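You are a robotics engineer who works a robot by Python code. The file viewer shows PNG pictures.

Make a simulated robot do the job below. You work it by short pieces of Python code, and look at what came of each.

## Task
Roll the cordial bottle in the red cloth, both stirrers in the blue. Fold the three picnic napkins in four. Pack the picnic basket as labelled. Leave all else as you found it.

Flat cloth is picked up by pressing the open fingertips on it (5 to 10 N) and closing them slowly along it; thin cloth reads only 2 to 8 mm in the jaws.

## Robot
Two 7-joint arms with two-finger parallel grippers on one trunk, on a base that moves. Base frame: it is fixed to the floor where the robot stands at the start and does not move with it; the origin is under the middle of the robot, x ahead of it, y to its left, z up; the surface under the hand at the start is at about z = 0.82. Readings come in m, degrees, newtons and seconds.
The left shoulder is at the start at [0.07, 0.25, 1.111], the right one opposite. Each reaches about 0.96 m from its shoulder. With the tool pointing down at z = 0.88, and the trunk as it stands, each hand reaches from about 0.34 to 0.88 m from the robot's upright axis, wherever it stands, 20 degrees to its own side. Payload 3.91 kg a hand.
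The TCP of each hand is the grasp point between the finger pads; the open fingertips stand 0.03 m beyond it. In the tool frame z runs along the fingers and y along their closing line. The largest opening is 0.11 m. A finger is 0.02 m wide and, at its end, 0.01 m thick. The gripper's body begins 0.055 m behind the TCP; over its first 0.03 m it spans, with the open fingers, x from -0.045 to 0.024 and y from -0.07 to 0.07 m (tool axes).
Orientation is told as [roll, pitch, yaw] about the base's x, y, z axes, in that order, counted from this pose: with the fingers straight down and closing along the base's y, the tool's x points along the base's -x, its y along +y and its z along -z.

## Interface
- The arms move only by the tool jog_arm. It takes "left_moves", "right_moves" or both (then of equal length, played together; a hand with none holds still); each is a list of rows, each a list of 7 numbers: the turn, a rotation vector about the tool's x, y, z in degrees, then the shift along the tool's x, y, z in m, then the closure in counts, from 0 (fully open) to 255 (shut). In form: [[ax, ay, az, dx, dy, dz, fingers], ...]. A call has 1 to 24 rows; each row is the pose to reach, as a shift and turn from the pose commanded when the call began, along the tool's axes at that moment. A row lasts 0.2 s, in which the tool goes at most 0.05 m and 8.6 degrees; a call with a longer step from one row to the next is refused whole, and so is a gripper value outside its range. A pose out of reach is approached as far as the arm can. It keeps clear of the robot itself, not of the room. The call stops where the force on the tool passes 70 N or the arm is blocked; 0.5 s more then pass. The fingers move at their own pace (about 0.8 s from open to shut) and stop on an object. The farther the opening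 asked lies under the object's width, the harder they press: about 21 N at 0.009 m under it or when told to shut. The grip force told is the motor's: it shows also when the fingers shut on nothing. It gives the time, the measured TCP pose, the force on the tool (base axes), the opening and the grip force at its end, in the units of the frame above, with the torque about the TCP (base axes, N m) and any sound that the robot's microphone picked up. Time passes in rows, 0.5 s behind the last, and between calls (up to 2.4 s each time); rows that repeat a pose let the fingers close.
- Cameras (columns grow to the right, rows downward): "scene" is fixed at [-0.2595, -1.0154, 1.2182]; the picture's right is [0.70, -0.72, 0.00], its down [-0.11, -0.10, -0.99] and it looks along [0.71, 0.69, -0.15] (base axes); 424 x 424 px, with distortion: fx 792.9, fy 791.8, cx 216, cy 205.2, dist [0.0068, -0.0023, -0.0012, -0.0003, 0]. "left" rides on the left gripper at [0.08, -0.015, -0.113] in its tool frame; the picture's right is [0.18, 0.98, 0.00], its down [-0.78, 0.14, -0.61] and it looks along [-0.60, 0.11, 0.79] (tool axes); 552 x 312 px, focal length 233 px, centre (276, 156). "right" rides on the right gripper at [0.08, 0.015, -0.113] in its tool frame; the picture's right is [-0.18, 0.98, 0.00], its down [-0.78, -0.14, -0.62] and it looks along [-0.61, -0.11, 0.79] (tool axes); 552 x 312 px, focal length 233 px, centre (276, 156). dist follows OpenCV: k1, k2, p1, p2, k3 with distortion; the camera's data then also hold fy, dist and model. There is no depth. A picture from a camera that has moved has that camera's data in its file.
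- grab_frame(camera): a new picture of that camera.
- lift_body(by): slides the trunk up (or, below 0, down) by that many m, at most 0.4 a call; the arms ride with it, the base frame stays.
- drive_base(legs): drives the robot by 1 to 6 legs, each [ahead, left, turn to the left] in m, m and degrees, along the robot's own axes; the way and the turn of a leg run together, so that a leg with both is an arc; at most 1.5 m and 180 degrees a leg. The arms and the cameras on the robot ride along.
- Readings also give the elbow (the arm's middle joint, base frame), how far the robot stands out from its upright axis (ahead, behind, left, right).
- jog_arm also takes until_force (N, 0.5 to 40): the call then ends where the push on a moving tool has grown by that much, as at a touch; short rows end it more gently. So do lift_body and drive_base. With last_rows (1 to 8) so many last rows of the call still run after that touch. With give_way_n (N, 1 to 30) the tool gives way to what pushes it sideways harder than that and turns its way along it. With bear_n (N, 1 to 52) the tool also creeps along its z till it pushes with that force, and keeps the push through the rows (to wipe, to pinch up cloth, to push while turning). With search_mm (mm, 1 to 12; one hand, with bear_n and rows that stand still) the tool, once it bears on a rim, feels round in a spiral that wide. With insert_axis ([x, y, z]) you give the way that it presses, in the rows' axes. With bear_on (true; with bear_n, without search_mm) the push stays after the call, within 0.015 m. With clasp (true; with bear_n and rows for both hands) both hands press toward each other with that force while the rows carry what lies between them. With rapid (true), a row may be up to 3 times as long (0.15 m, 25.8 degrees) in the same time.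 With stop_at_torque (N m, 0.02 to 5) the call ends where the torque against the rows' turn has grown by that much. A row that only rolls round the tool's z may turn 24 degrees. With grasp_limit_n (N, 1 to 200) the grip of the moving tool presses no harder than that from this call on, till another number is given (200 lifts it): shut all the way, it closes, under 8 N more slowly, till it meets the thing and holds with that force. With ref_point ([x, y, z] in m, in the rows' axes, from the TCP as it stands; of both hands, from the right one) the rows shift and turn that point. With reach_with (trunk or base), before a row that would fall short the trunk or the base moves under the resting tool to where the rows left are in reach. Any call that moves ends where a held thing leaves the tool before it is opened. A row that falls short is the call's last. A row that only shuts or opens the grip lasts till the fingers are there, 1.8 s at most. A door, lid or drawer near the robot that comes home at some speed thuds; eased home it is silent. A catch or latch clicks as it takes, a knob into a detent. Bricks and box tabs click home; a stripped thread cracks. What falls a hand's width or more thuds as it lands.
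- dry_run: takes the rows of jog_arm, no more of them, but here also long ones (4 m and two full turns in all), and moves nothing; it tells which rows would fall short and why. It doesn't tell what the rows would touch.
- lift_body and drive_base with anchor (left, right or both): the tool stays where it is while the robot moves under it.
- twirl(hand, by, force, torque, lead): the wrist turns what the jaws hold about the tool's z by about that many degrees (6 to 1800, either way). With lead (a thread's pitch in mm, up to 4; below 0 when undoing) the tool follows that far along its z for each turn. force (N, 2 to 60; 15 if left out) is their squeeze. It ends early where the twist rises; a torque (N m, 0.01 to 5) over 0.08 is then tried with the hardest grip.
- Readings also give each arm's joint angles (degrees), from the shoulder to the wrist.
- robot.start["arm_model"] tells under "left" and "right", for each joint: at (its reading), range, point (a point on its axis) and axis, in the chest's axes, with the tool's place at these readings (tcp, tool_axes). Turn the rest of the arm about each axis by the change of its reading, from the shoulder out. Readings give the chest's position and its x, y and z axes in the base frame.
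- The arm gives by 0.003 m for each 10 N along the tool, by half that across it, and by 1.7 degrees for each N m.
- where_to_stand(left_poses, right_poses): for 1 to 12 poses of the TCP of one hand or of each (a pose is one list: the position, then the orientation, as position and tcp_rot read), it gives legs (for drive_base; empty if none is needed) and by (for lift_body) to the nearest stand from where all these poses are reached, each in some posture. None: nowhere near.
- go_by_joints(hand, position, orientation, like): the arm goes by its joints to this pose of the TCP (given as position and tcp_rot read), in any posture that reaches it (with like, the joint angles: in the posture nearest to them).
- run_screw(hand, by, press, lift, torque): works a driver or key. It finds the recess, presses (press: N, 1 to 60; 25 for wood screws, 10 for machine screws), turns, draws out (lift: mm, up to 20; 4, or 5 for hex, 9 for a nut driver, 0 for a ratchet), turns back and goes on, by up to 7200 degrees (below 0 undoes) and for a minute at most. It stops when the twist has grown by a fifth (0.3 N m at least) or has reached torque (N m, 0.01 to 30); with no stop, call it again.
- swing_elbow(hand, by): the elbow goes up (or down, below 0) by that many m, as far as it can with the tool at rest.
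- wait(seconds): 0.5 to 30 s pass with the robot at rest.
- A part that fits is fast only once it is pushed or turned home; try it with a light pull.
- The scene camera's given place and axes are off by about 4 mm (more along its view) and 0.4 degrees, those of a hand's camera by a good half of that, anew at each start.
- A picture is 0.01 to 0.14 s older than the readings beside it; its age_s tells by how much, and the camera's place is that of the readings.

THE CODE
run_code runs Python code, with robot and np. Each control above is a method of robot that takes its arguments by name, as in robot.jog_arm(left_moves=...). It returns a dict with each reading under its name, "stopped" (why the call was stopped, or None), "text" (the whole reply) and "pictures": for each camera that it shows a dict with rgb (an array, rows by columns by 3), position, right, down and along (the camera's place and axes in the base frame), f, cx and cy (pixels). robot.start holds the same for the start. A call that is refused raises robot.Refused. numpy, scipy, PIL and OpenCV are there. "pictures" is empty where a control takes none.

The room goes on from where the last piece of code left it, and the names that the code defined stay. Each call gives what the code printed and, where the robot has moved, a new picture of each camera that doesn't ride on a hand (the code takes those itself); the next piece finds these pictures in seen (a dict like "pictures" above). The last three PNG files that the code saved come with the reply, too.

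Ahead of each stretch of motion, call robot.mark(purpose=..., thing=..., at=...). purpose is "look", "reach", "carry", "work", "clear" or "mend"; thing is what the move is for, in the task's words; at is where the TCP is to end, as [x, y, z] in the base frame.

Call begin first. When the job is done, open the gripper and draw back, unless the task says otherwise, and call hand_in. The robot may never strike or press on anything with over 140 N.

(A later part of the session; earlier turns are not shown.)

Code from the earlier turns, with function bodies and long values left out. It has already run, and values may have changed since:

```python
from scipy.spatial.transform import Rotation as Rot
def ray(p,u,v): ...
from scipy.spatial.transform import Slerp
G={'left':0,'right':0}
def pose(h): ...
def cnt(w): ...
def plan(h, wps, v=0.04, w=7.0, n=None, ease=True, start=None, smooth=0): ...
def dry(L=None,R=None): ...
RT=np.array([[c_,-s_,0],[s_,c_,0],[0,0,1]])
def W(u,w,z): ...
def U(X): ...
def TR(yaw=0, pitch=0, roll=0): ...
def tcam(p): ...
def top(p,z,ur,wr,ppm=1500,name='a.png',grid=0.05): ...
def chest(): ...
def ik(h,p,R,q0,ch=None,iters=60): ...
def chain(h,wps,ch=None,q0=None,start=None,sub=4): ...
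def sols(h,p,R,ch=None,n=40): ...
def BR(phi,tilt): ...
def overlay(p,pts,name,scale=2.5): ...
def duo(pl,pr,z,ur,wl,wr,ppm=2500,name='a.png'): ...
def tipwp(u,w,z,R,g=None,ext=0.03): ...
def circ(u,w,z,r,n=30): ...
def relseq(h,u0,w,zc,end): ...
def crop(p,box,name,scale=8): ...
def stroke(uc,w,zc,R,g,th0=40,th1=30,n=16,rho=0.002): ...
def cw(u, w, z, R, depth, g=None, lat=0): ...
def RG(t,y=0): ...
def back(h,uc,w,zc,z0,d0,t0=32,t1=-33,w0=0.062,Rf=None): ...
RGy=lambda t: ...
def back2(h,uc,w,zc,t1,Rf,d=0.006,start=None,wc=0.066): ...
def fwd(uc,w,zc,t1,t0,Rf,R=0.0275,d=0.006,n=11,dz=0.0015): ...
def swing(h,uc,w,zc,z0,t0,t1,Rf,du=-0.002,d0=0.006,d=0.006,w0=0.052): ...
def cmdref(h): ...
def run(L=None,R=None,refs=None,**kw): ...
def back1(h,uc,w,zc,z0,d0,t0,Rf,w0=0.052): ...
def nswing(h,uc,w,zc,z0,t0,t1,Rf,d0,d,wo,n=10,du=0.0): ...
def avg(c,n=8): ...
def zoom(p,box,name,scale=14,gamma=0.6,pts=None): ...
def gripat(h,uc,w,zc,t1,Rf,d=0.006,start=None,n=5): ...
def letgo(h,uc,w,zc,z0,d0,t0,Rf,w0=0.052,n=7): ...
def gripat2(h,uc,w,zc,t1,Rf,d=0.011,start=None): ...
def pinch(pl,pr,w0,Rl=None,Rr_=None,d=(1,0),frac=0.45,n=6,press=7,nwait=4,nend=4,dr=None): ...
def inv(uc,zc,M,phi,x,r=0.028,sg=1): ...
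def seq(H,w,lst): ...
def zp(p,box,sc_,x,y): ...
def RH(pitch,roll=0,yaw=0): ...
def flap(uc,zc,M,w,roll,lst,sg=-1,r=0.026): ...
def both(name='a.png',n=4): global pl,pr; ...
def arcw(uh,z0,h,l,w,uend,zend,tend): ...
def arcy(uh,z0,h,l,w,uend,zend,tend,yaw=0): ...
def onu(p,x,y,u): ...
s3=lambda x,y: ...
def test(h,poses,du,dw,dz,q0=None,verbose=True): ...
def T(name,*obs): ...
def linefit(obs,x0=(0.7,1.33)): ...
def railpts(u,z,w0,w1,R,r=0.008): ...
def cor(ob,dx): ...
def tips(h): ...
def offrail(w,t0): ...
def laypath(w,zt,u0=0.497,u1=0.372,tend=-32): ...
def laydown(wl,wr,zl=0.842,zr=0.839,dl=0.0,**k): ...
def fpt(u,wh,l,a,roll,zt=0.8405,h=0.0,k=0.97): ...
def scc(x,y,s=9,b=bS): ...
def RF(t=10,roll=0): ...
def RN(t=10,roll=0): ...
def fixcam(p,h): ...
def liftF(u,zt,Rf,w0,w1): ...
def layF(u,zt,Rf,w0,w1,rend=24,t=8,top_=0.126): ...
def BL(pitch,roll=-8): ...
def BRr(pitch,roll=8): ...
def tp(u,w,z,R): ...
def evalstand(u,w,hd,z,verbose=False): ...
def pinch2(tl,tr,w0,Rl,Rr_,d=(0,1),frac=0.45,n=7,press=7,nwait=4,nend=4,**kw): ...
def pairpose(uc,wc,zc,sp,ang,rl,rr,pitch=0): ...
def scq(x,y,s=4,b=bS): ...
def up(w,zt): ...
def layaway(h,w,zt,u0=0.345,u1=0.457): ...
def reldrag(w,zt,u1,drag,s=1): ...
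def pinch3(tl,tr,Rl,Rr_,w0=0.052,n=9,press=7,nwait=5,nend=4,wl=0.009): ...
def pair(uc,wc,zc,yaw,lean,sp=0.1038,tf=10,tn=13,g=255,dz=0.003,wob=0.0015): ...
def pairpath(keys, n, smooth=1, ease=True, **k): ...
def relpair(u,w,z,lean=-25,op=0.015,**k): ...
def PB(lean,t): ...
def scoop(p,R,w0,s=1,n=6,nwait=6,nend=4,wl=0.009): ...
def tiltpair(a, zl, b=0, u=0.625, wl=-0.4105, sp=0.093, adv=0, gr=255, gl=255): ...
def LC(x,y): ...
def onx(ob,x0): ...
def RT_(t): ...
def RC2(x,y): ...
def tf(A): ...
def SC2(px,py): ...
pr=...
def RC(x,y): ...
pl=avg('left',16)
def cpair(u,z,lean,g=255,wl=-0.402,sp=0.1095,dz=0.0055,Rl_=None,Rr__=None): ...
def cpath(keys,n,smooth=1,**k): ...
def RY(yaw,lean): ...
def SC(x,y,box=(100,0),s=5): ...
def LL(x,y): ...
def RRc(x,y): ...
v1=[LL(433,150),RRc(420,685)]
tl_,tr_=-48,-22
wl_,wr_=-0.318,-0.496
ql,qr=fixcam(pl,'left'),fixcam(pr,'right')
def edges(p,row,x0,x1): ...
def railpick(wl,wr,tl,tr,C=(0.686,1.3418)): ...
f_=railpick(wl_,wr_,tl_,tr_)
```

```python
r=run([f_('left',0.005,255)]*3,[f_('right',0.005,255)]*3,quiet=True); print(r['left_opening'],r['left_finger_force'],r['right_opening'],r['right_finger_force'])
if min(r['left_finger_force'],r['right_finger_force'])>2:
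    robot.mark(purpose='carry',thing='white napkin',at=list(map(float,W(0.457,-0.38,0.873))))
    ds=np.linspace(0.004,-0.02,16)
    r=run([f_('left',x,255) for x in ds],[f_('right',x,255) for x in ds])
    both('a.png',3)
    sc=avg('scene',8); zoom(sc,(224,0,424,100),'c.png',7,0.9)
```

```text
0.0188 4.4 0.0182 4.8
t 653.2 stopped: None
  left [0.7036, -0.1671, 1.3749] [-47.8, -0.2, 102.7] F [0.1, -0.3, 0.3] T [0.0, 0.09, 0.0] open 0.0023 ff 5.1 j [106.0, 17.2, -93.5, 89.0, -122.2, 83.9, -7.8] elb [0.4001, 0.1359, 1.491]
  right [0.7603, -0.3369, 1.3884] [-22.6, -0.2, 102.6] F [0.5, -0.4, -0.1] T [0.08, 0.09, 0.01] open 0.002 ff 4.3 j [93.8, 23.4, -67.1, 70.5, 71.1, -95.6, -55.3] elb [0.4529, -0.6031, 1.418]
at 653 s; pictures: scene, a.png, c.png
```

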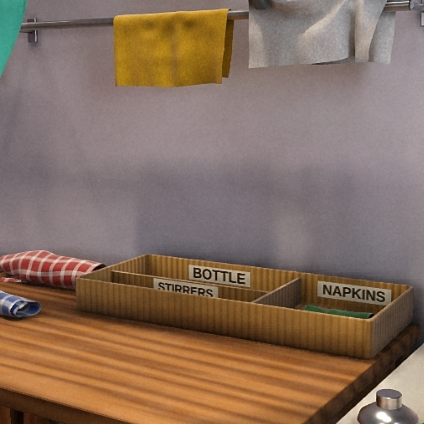

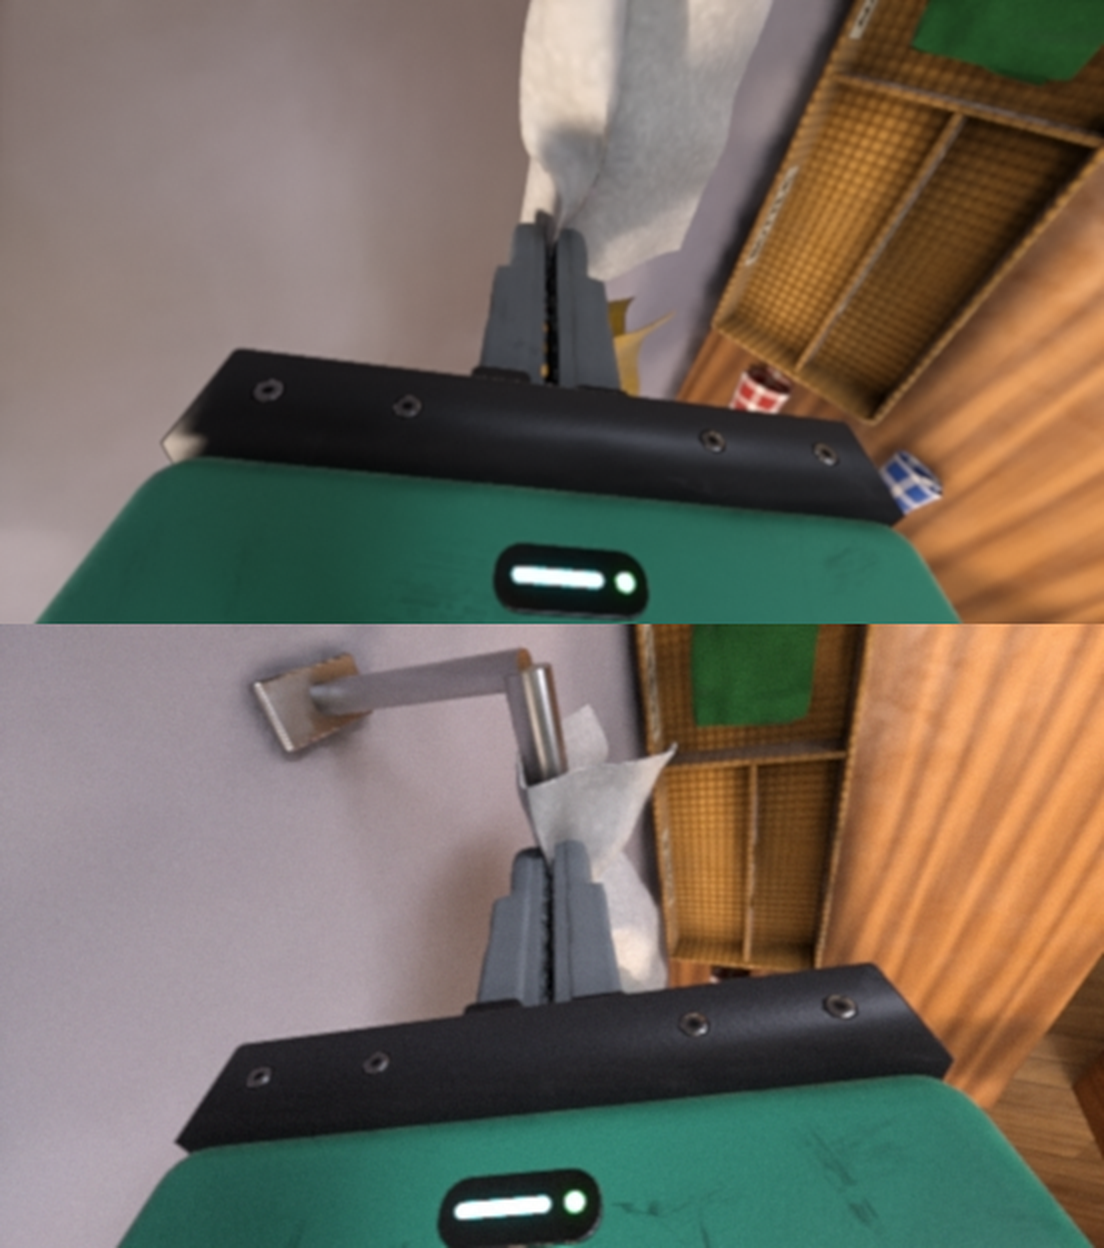

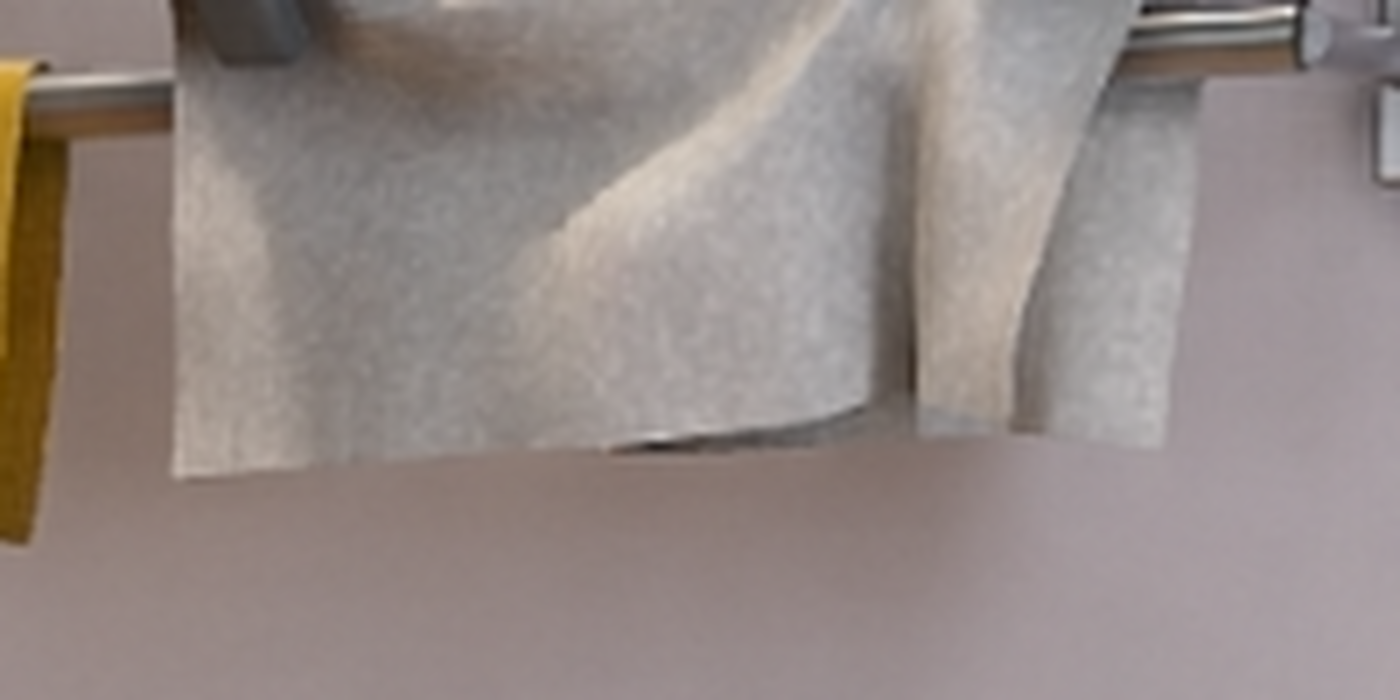

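```python
def off2(w,t0,w1,dw): return [tipwp(0.652,w,1.415,RH(0.5*(t0-28)),255),tipwp(0.619,w,1.448,RH(-28),255),tipwp(0.569,w,1.452,RH(-28),255),tipwp(0.52,w+0.15*(w1-w)+dw,1.41,RH(-26),255),tipwp(0.47,w+0.45*(w1-w)+dw,1.30,RH(-18),255),tipwp(0.41,w+0.8*(w1-w)+dw,1.15,RH(-6),255),tipwp(0.375,w1+dw,1.03,RH(2),255)]
L=plan('left',off2(wl_,tl_,-0.201,0.001),n=24,smooth=1); R=plan('right',off2(wr_,tr_,-0.379,-0.001),n=24,smooth=1)
# keep both hands in step: same timing for the right as for the left
def sync(h,wps,ts,n):
    p0,R0_=pose(h); ps=np.array([p0]+[w[0] for w in wps]); sl=Slerp(ts,Rot.from_matrix(np.array([R0_]+[w[1] for w in wps]))); gs=[G[h]]+[w[2] for w in wps]
    wt=np.ones(n); wt[0]=0.55;wt[-1]=0.3;wt[-2]=0.7; s=np.minimum(np.cumsum(wt)/wt.sum()*ts[-1],ts[-1])
    X=np.array([[np.interp(t,ts,ps[:,k]) for k in range(3)] for t in s]); Y=np.vstack([p0,X]); X[:-1]=0.25*Y[:-2]+0.5*Y[1:-1]+0.25*Y[2:]
    return [(x,sl(t).as_matrix(),float(np.interp(t,ts,gs))) for x,t in zip(X,s)]
ts=np.cumsum([0,2.8,2.2,2.0,2.0,3.3,4.2,3.4])
L=sync('left',off2(wl_,tl_,-0.201,0.001),ts,24); R=sync('right',off2(wr_,tr_,-0.379,-0.001),ts,24)
print([round(float(np.linalg.norm((a[0]+0.03*a[1][:,2])-(b[0]+0.03*b[1][:,2]))),4) for a,b in zip(L,R)])
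d=dry(L,R)
if 'every row' in d['text']:
    run(L,R,grasp_limit_n=200)
    both('a.png',3)
    sc=avg('scene',8); zoom(sc,(50,190,290,370),'c.png',6,0.9)
```

```text
[0.1782, 0.1781, 0.178, 0.178, 0.178, 0.178, 0.178, 0.1781, 0.1786, 0.1794, 0.1799, 0.18, 0.18, 0.18, 0.18, 0.18, 0.18, 0.18, 0.18, 0.18, 0.18, 0.18, 0.18, 0.18]
every row is in reach
t 659.2 stopped: None
  left [0.4112, -0.1118, 1.0593] [2.0, 0.1, 102.5] F [0.2, -0.4, 0.3] T [-0.01, -0.02, 0.0] open 0.002 ff 21.0 j [78.6, 35.4, -99.4, 120.3, -104.5, 80.9, 5.0] elb [0.3482, 0.2492, 1.314]
  right [0.4498, -0.2909, 1.0607] [1.9, 0.3, 103.1] F [0.1, 0.3, 0.0] T [0.03, 0.03, 0.0] open 0.002 ff 20.9 j [67.7, 31.6, -85.6, 114.8, 71.3, -91.9, -16.7] elb [0.4089, -0.6567, 1.2519]
at 660 s; pictures: scene, a.png, c.png
```

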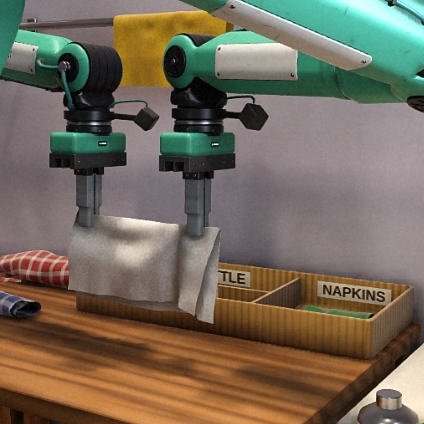

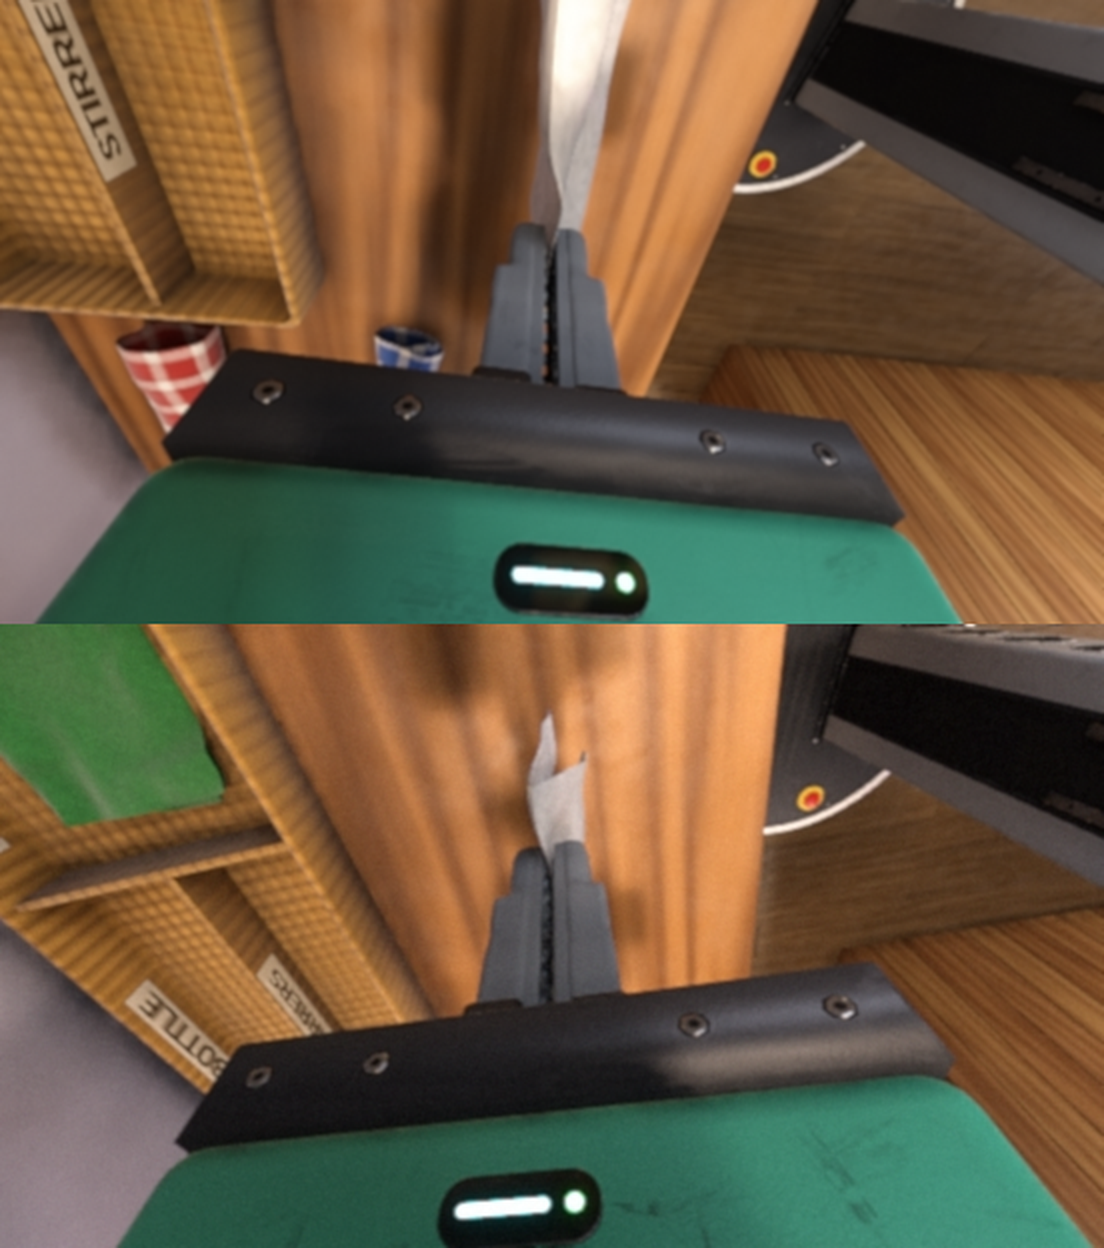

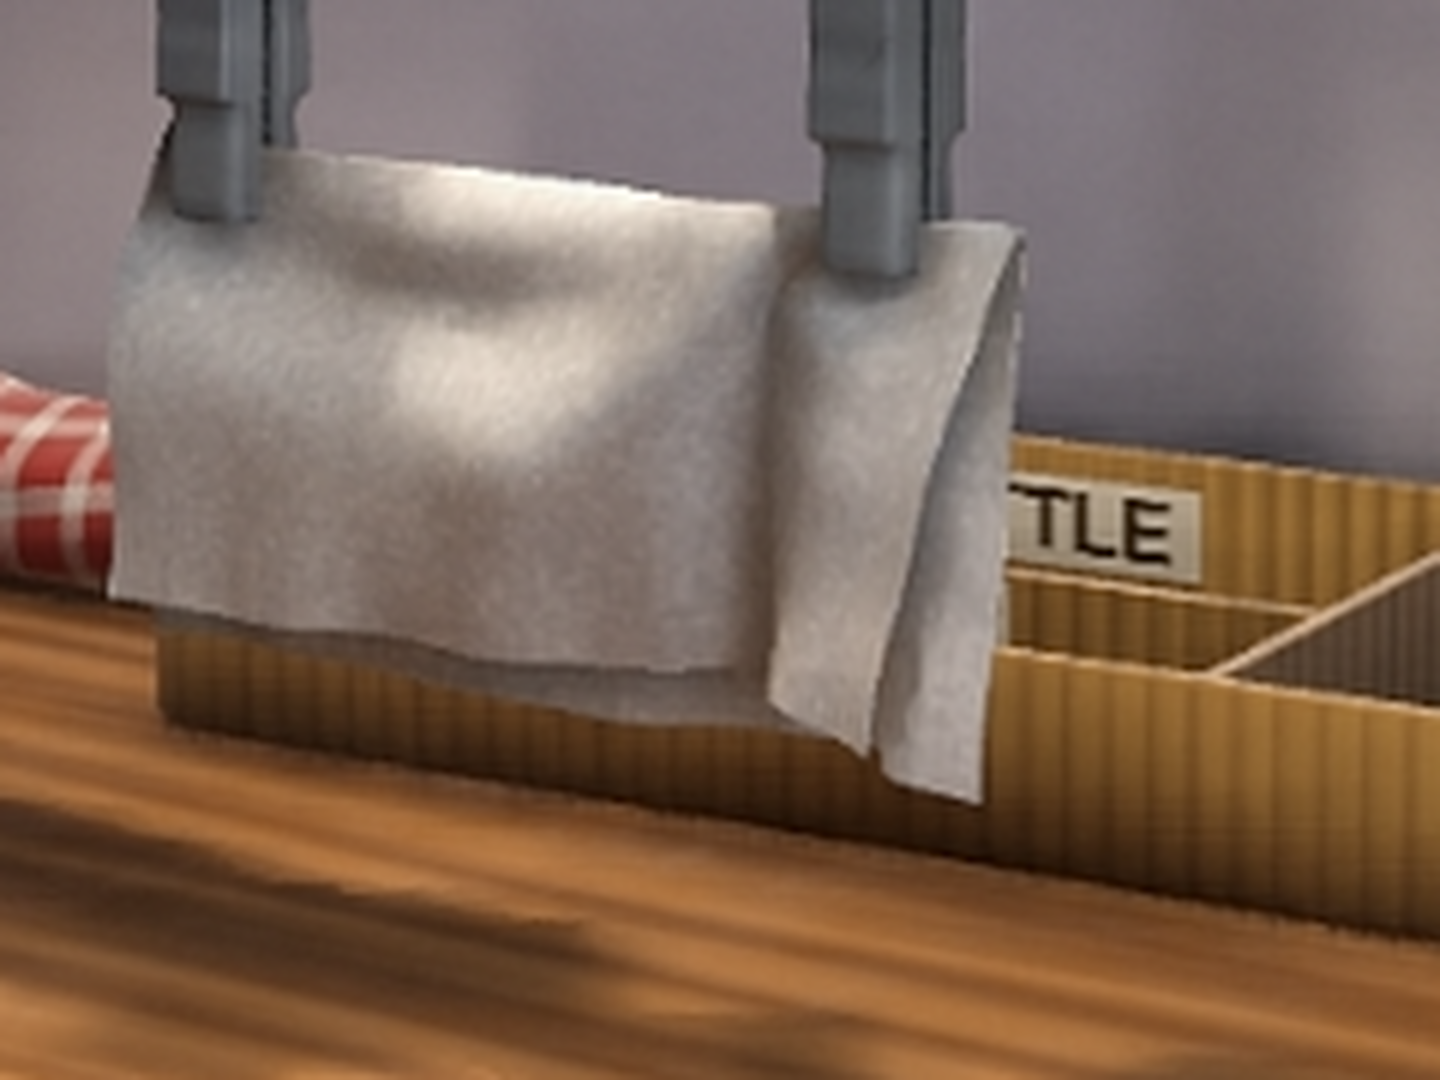

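```python
def layaway2(h,w,zt,u0=0.328,u1=0.46):
    a=[tipwp(u0+0.008,w,zt+0.145,RH(9),255),tipwp(u0+0.005,w,zt+0.121,RH(14),255)]
    b=[tipwp(u0+0.04,w,zt+0.104,RH(18),255),tipwp(u1-0.033,w,zt+0.056,RH(18),255),tipwp(u1-0.005,w,zt+0.016,RH(8),255),tipwp(u1,w,zt+0.004,RH(0),255)]
    A=plan(h,a,n=6,smooth=1); B=plan(h,b,n=13,start=A[-1],smooth=1)
    return A+B
L=layaway2('left',-0.200,0.842); R=layaway2('right',-0.380,0.839)
d=dry(L,R)
if 'every row' in d['text']:
    run(L,R)
    both('a.png')
    duo(fixcam(pl,'left'),fixcam(pr,'right'),0.843,(0.31,0.50),(-0.30,-0.13),(-0.45,-0.28),3000,'b.png')
    sc=avg('scene',6); zoom(sc,(60,300,280,400),'c.png',7,0.9)
```

```text
every row is in reach
t 663.7 stopped: None
  left [0.493, -0.0935, 0.8767] [0.1, -0.2, 102.8] F [-1.1, 0.4, 3.4] T [0.01, -0.02, 0.01] open 0.002 ff 21.0 j [65.8, 28.5, -105.7, 92.2, -114.7, 65.2, -9.0] elb [0.348, 0.2069, 1.2321]
  right [0.5321, -0.2696, 0.8724] [0.4, -0.1, 102.6] F [0.3, -0.4, 1.4] T [0.03, 0.05, 0.01] open 0.002 ff 21.6 j [57.1, 22.0, -91.7, 83.7, 60.5, -73.6, -32.0] elb [0.3961, -0.5971, 1.1791]
at 664 s; pictures: scene, a.png, b.png, c.png
```

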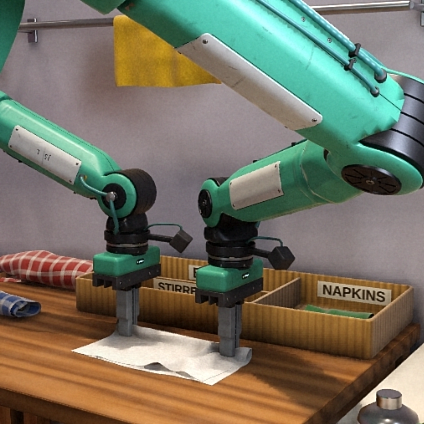

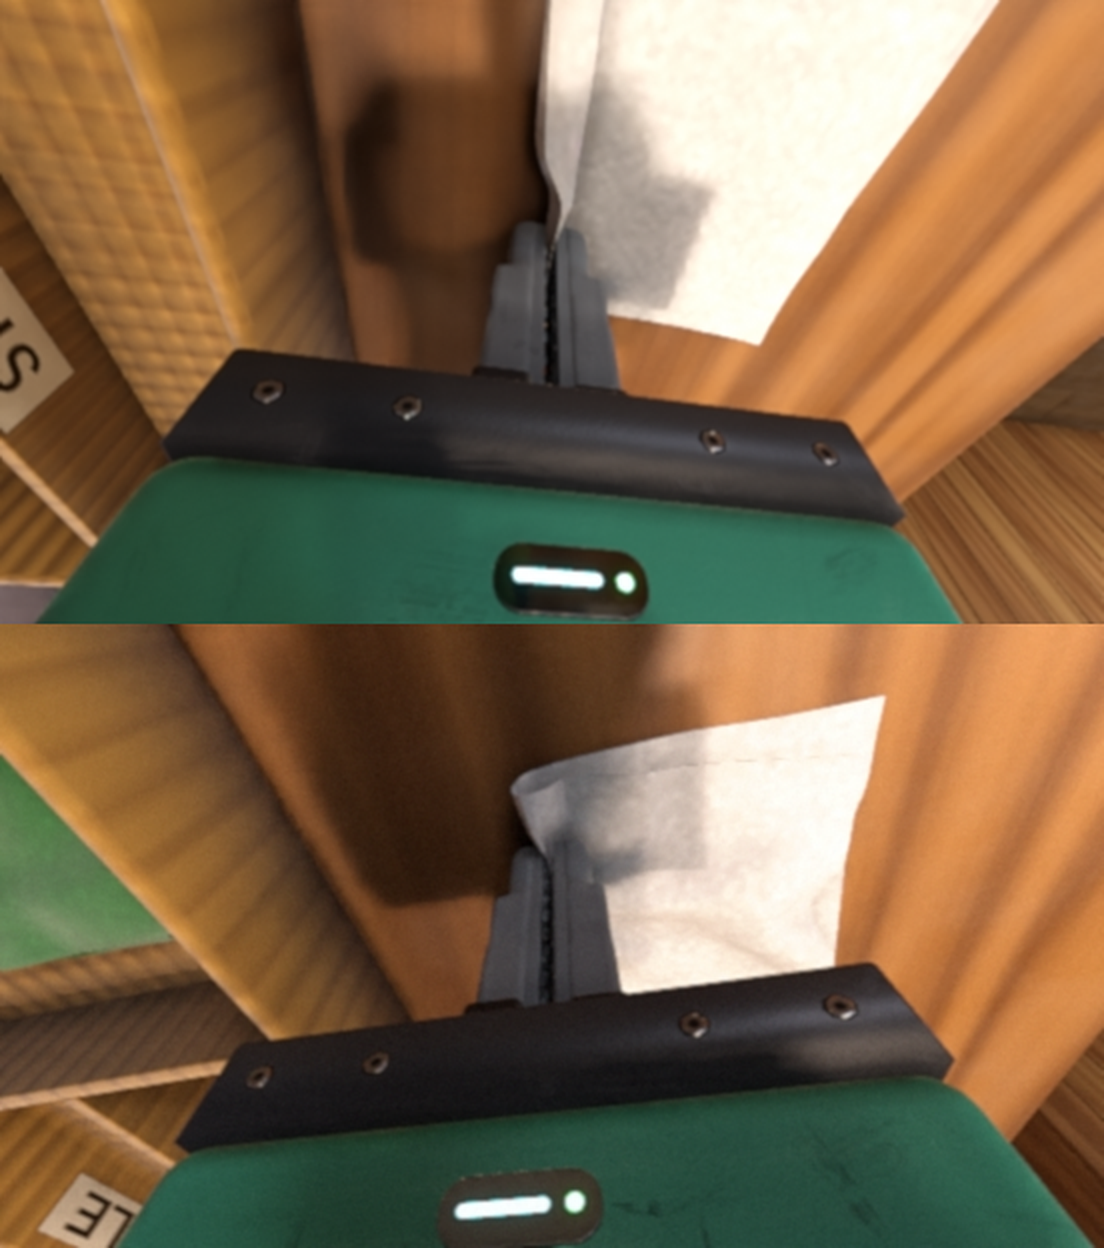

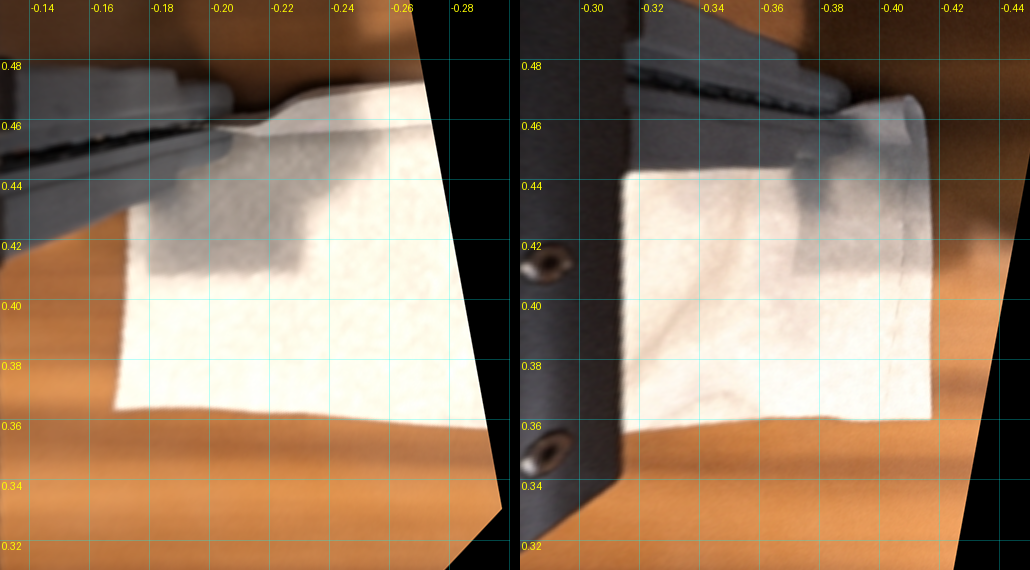

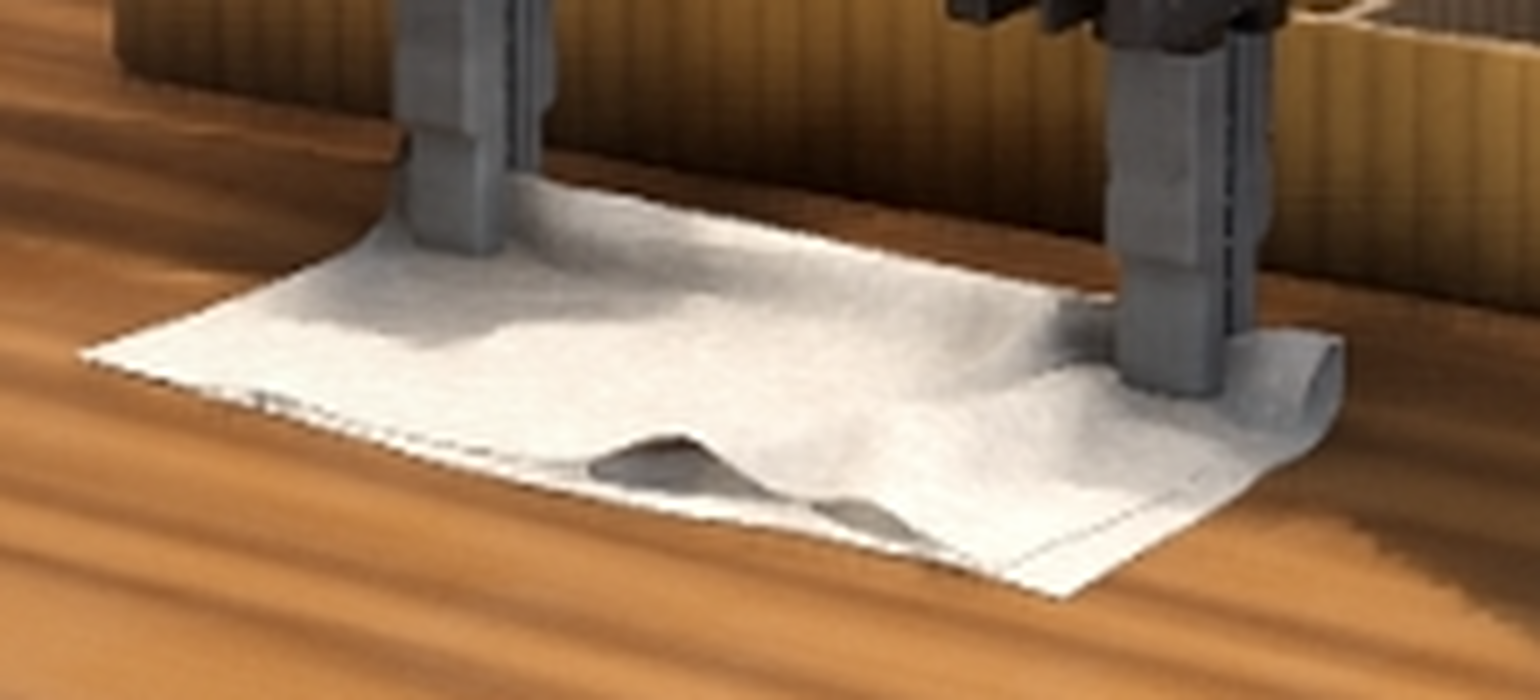

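```python
def rel2(w,zt,u1,drag,dw=0):
    Q=[]
    for op,dr in[(0.012,0),(0.018,0.1),(0.024,0.5),(0.024,1.0)]:
        Q.append(tipwp(u1+(op/2-0.001+dr*drag),w+dw*dr,zt+0.0035,RH(0),cnt(op)))
    return Q
def tomid(wm,wl,wr,u1,Ls,Rs,uf=0.466,un=0.363):
    L=plan('left',[tipwp(u1+0.02,wl,0.868,RH(0),cnt(0.028)),tipwp(0.478,wl+0.007,0.895,TR(125,3),cnt(0.045)),tipwp(0.472,wl-0.006,0.90,TR(168,8),cnt(0.052)),tipwp(uf,wm,0.875,RF(10),cnt(0.052))],n=18,smooth=1,start=Ls)
    R=plan('right',[tipwp(u1+0.02,wr,0.865,RH(0),cnt(0.028)),tipwp(0.42,wr-0.013,0.892,TR(55,-3),cnt(0.045)),tipwp(0.362,wr+0.004,0.897,TR(12,-10),cnt(0.052)),tipwp(un,wm,0.872,RN(13),cnt(0.052))],n=18,smooth=1,start=Rs)
    return L,R
L0=rel2(-0.200,0.843,0.46,0.004); R0s=rel2(-0.380,0.839,0.46,0.004,-0.004)
L,R=tomid(-0.293,-0.200,-0.384,0.46,L0[-1],R0s[-1])
d=dry(L0+L,R0s+R)
if 'every row' in d['text']:
    robot.mark(purpose='reach',thing='white napkin',at=list(map(float,R[-1][0])))
    run(L0+L,R0s+R)
    both('a.png',8)
    duo(fixcam(pl,'left'),fixcam(pr,'right'),0.842,(0.32,0.52),(-0.44,-0.14),(-0.44,-0.14),2600,'b.png')
    sc=avg('scene',6); zoom(sc,(60,300,280,400),'c.png',7,0.9)
```

```text
every row is in reach
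t 668.4 stopped: None
  left [0.5232, -0.1824, 0.9045] [0.0, -10.0, -167.3] F [-0.2, 0.1, 0.3] T [0.01, -0.05, 0.01] open 0.0521 ff 0.0 j [61.9, 16.6, -93.0, 78.7, -105.3, 77.3, 72.6] elb [0.3701, 0.1301, 1.201]
  right [0.411, -0.207, 0.9008] [-0.1, -13.3, 12.8] F [0.2, -0.2, -0.1] T [0.04, 0.05, 0.0] open 0.0512 ff 0.0 j [39.3, 19.5, -81.9, 105.5, 28.7, -88.2, 72.8] elb [0.323, -0.5849, 1.0889]
at 668 s; pictures: scene, a.png, b.png, c.png
```

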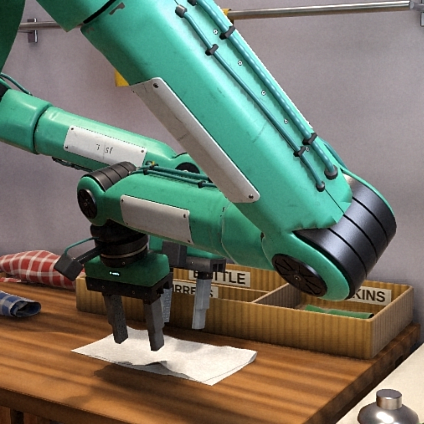

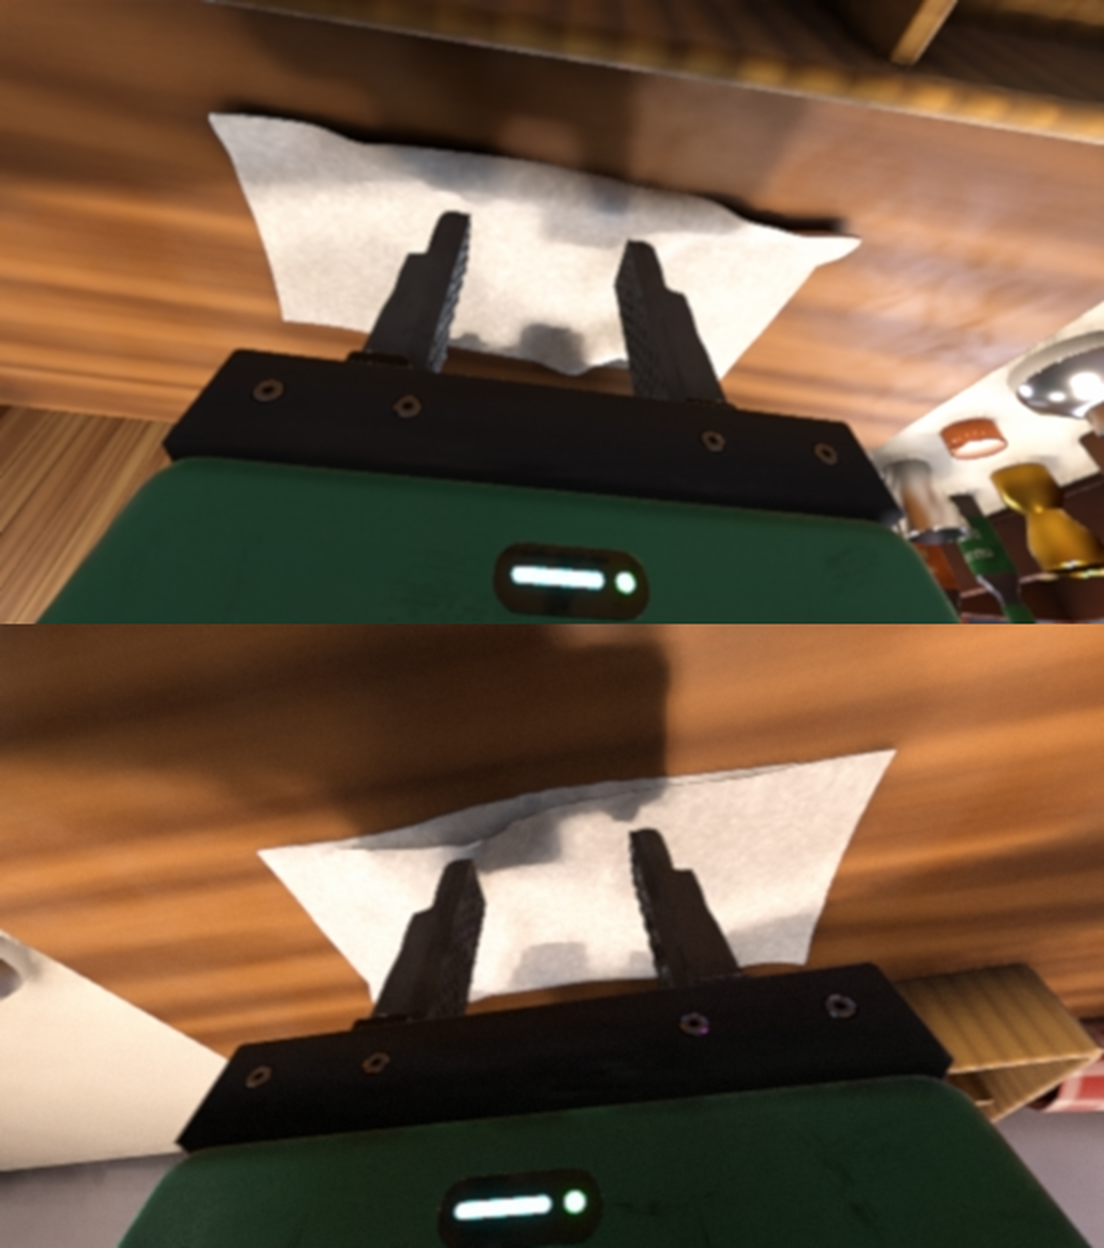

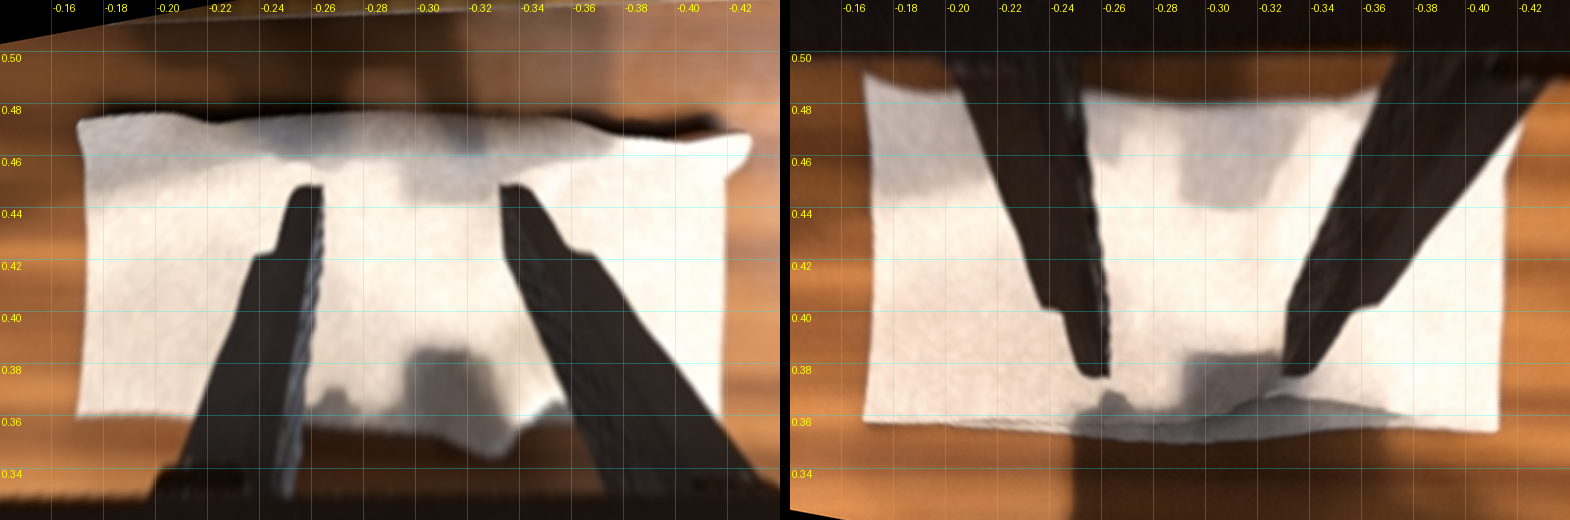

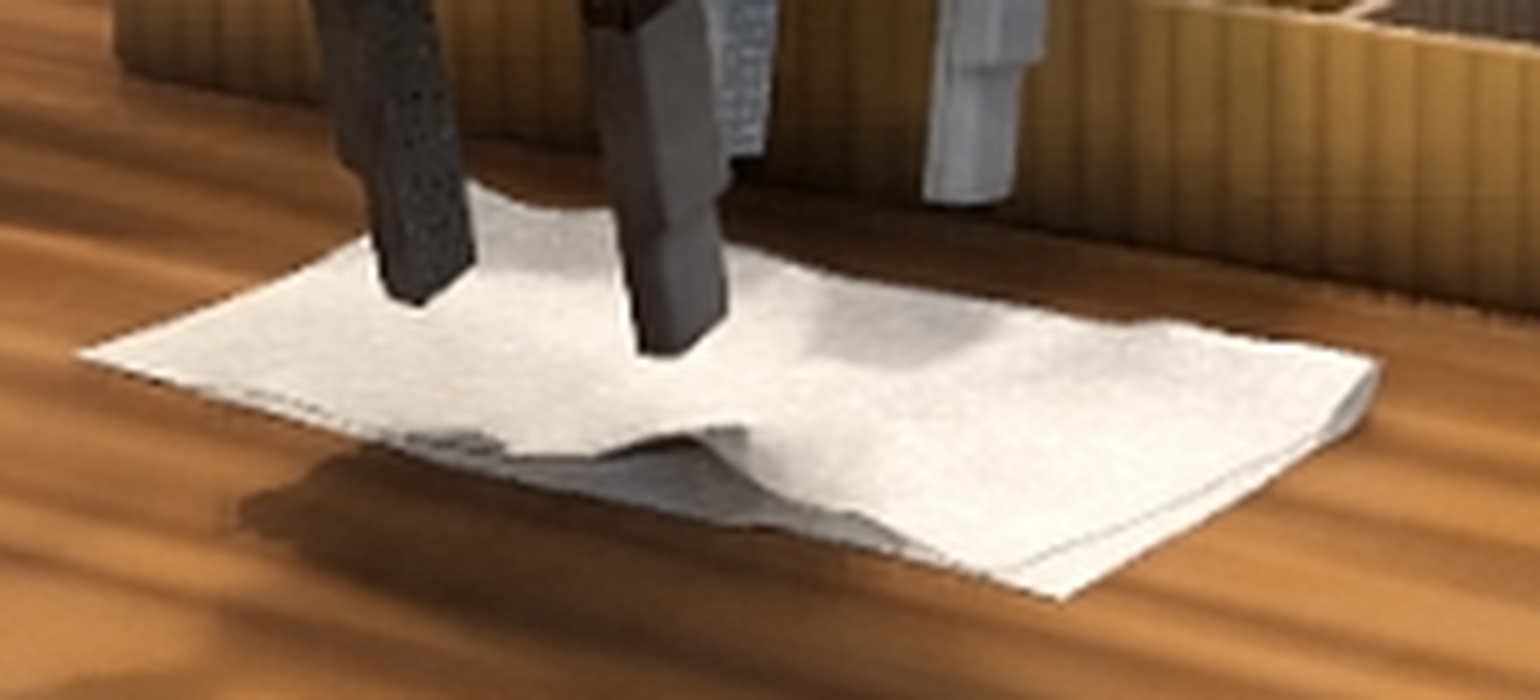

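```python
pr=avg('right',20)
q=dict(fixcam(pr,'right')); q['rgb']=(np.clip(q['rgb']/255,0,1)**0.8*255)
top(q,0.8395,(0.335,0.40),(-0.365,-0.225),9000,'a.png',0.01)
print(tips('left'),tips('right'))
```

```text
[ 0.4651 -0.293   0.875 ] [ 0.3623 -0.2923  0.8716]
at 668 s; pictures: a.png
```

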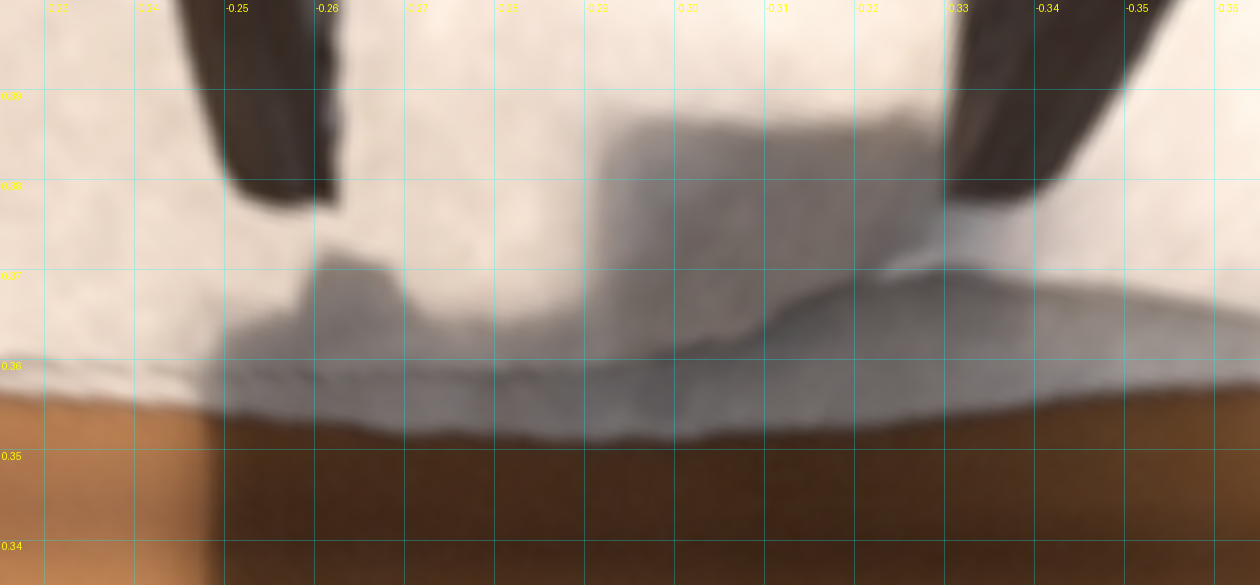

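```python
Rl,Rr_=RF(10),RN(13)
TL=(0.467,-0.2952,0.8455); TRr=(0.3627,-0.2912,0.8418)
L=plan('left',[tipwp(TL[0],TL[1],TL[2]+0.003,Rl,cnt(0.052))],n=4); R=plan('right',[tipwp(TRr[0],TRr[1],TRr[2]+0.003,Rr_,cnt(0.052))],n=4)
run(L,R,quiet=True); print(tips('left'),tips('right'))
pinch3(TL,TRr,Rl,Rr_)
print(tips('left'),tips('right'))
both('a.png',6)
sc=avg('scene',8); zoom(sc,(60,300,280,400),'c.png',7,0.9)
zoom(pr,(200,70,360,150),'b.png',8,0.7)
```

```text
[ 0.4672 -0.2951  0.849 ] [ 0.363  -0.2915  0.8448]
t 675.4 stopped: None
  left [0.5254, -0.1845, 0.8739] [0.1, -9.7, -167.4] F [-0.3, 0.2, 7.1] T [0.03, -0.06, 0.0] open 0.0092 ff 20.4 j [59.8, 14.8, -93.8, 74.2, -106.6, 74.8, 70.4] elb [0.3661, 0.1171, 1.186]
  right [0.4121, -0.2055, 0.8702] [-0.1, -13.0, 12.7] F [0.0, -0.3, 6.6] T [0.04, 0.08, -0.01] open 0.0092 ff 21.2 j [37.4, 18.7, -82.3, 101.2, 27.0, -84.6, 71.6] elb [0.3139, -0.581, 1.0799]
[ 0.4669 -0.2955  0.8443] [ 0.3636 -0.2911  0.841 ]
at 675 s; pictures: scene, a.png, c.png, b.png
```

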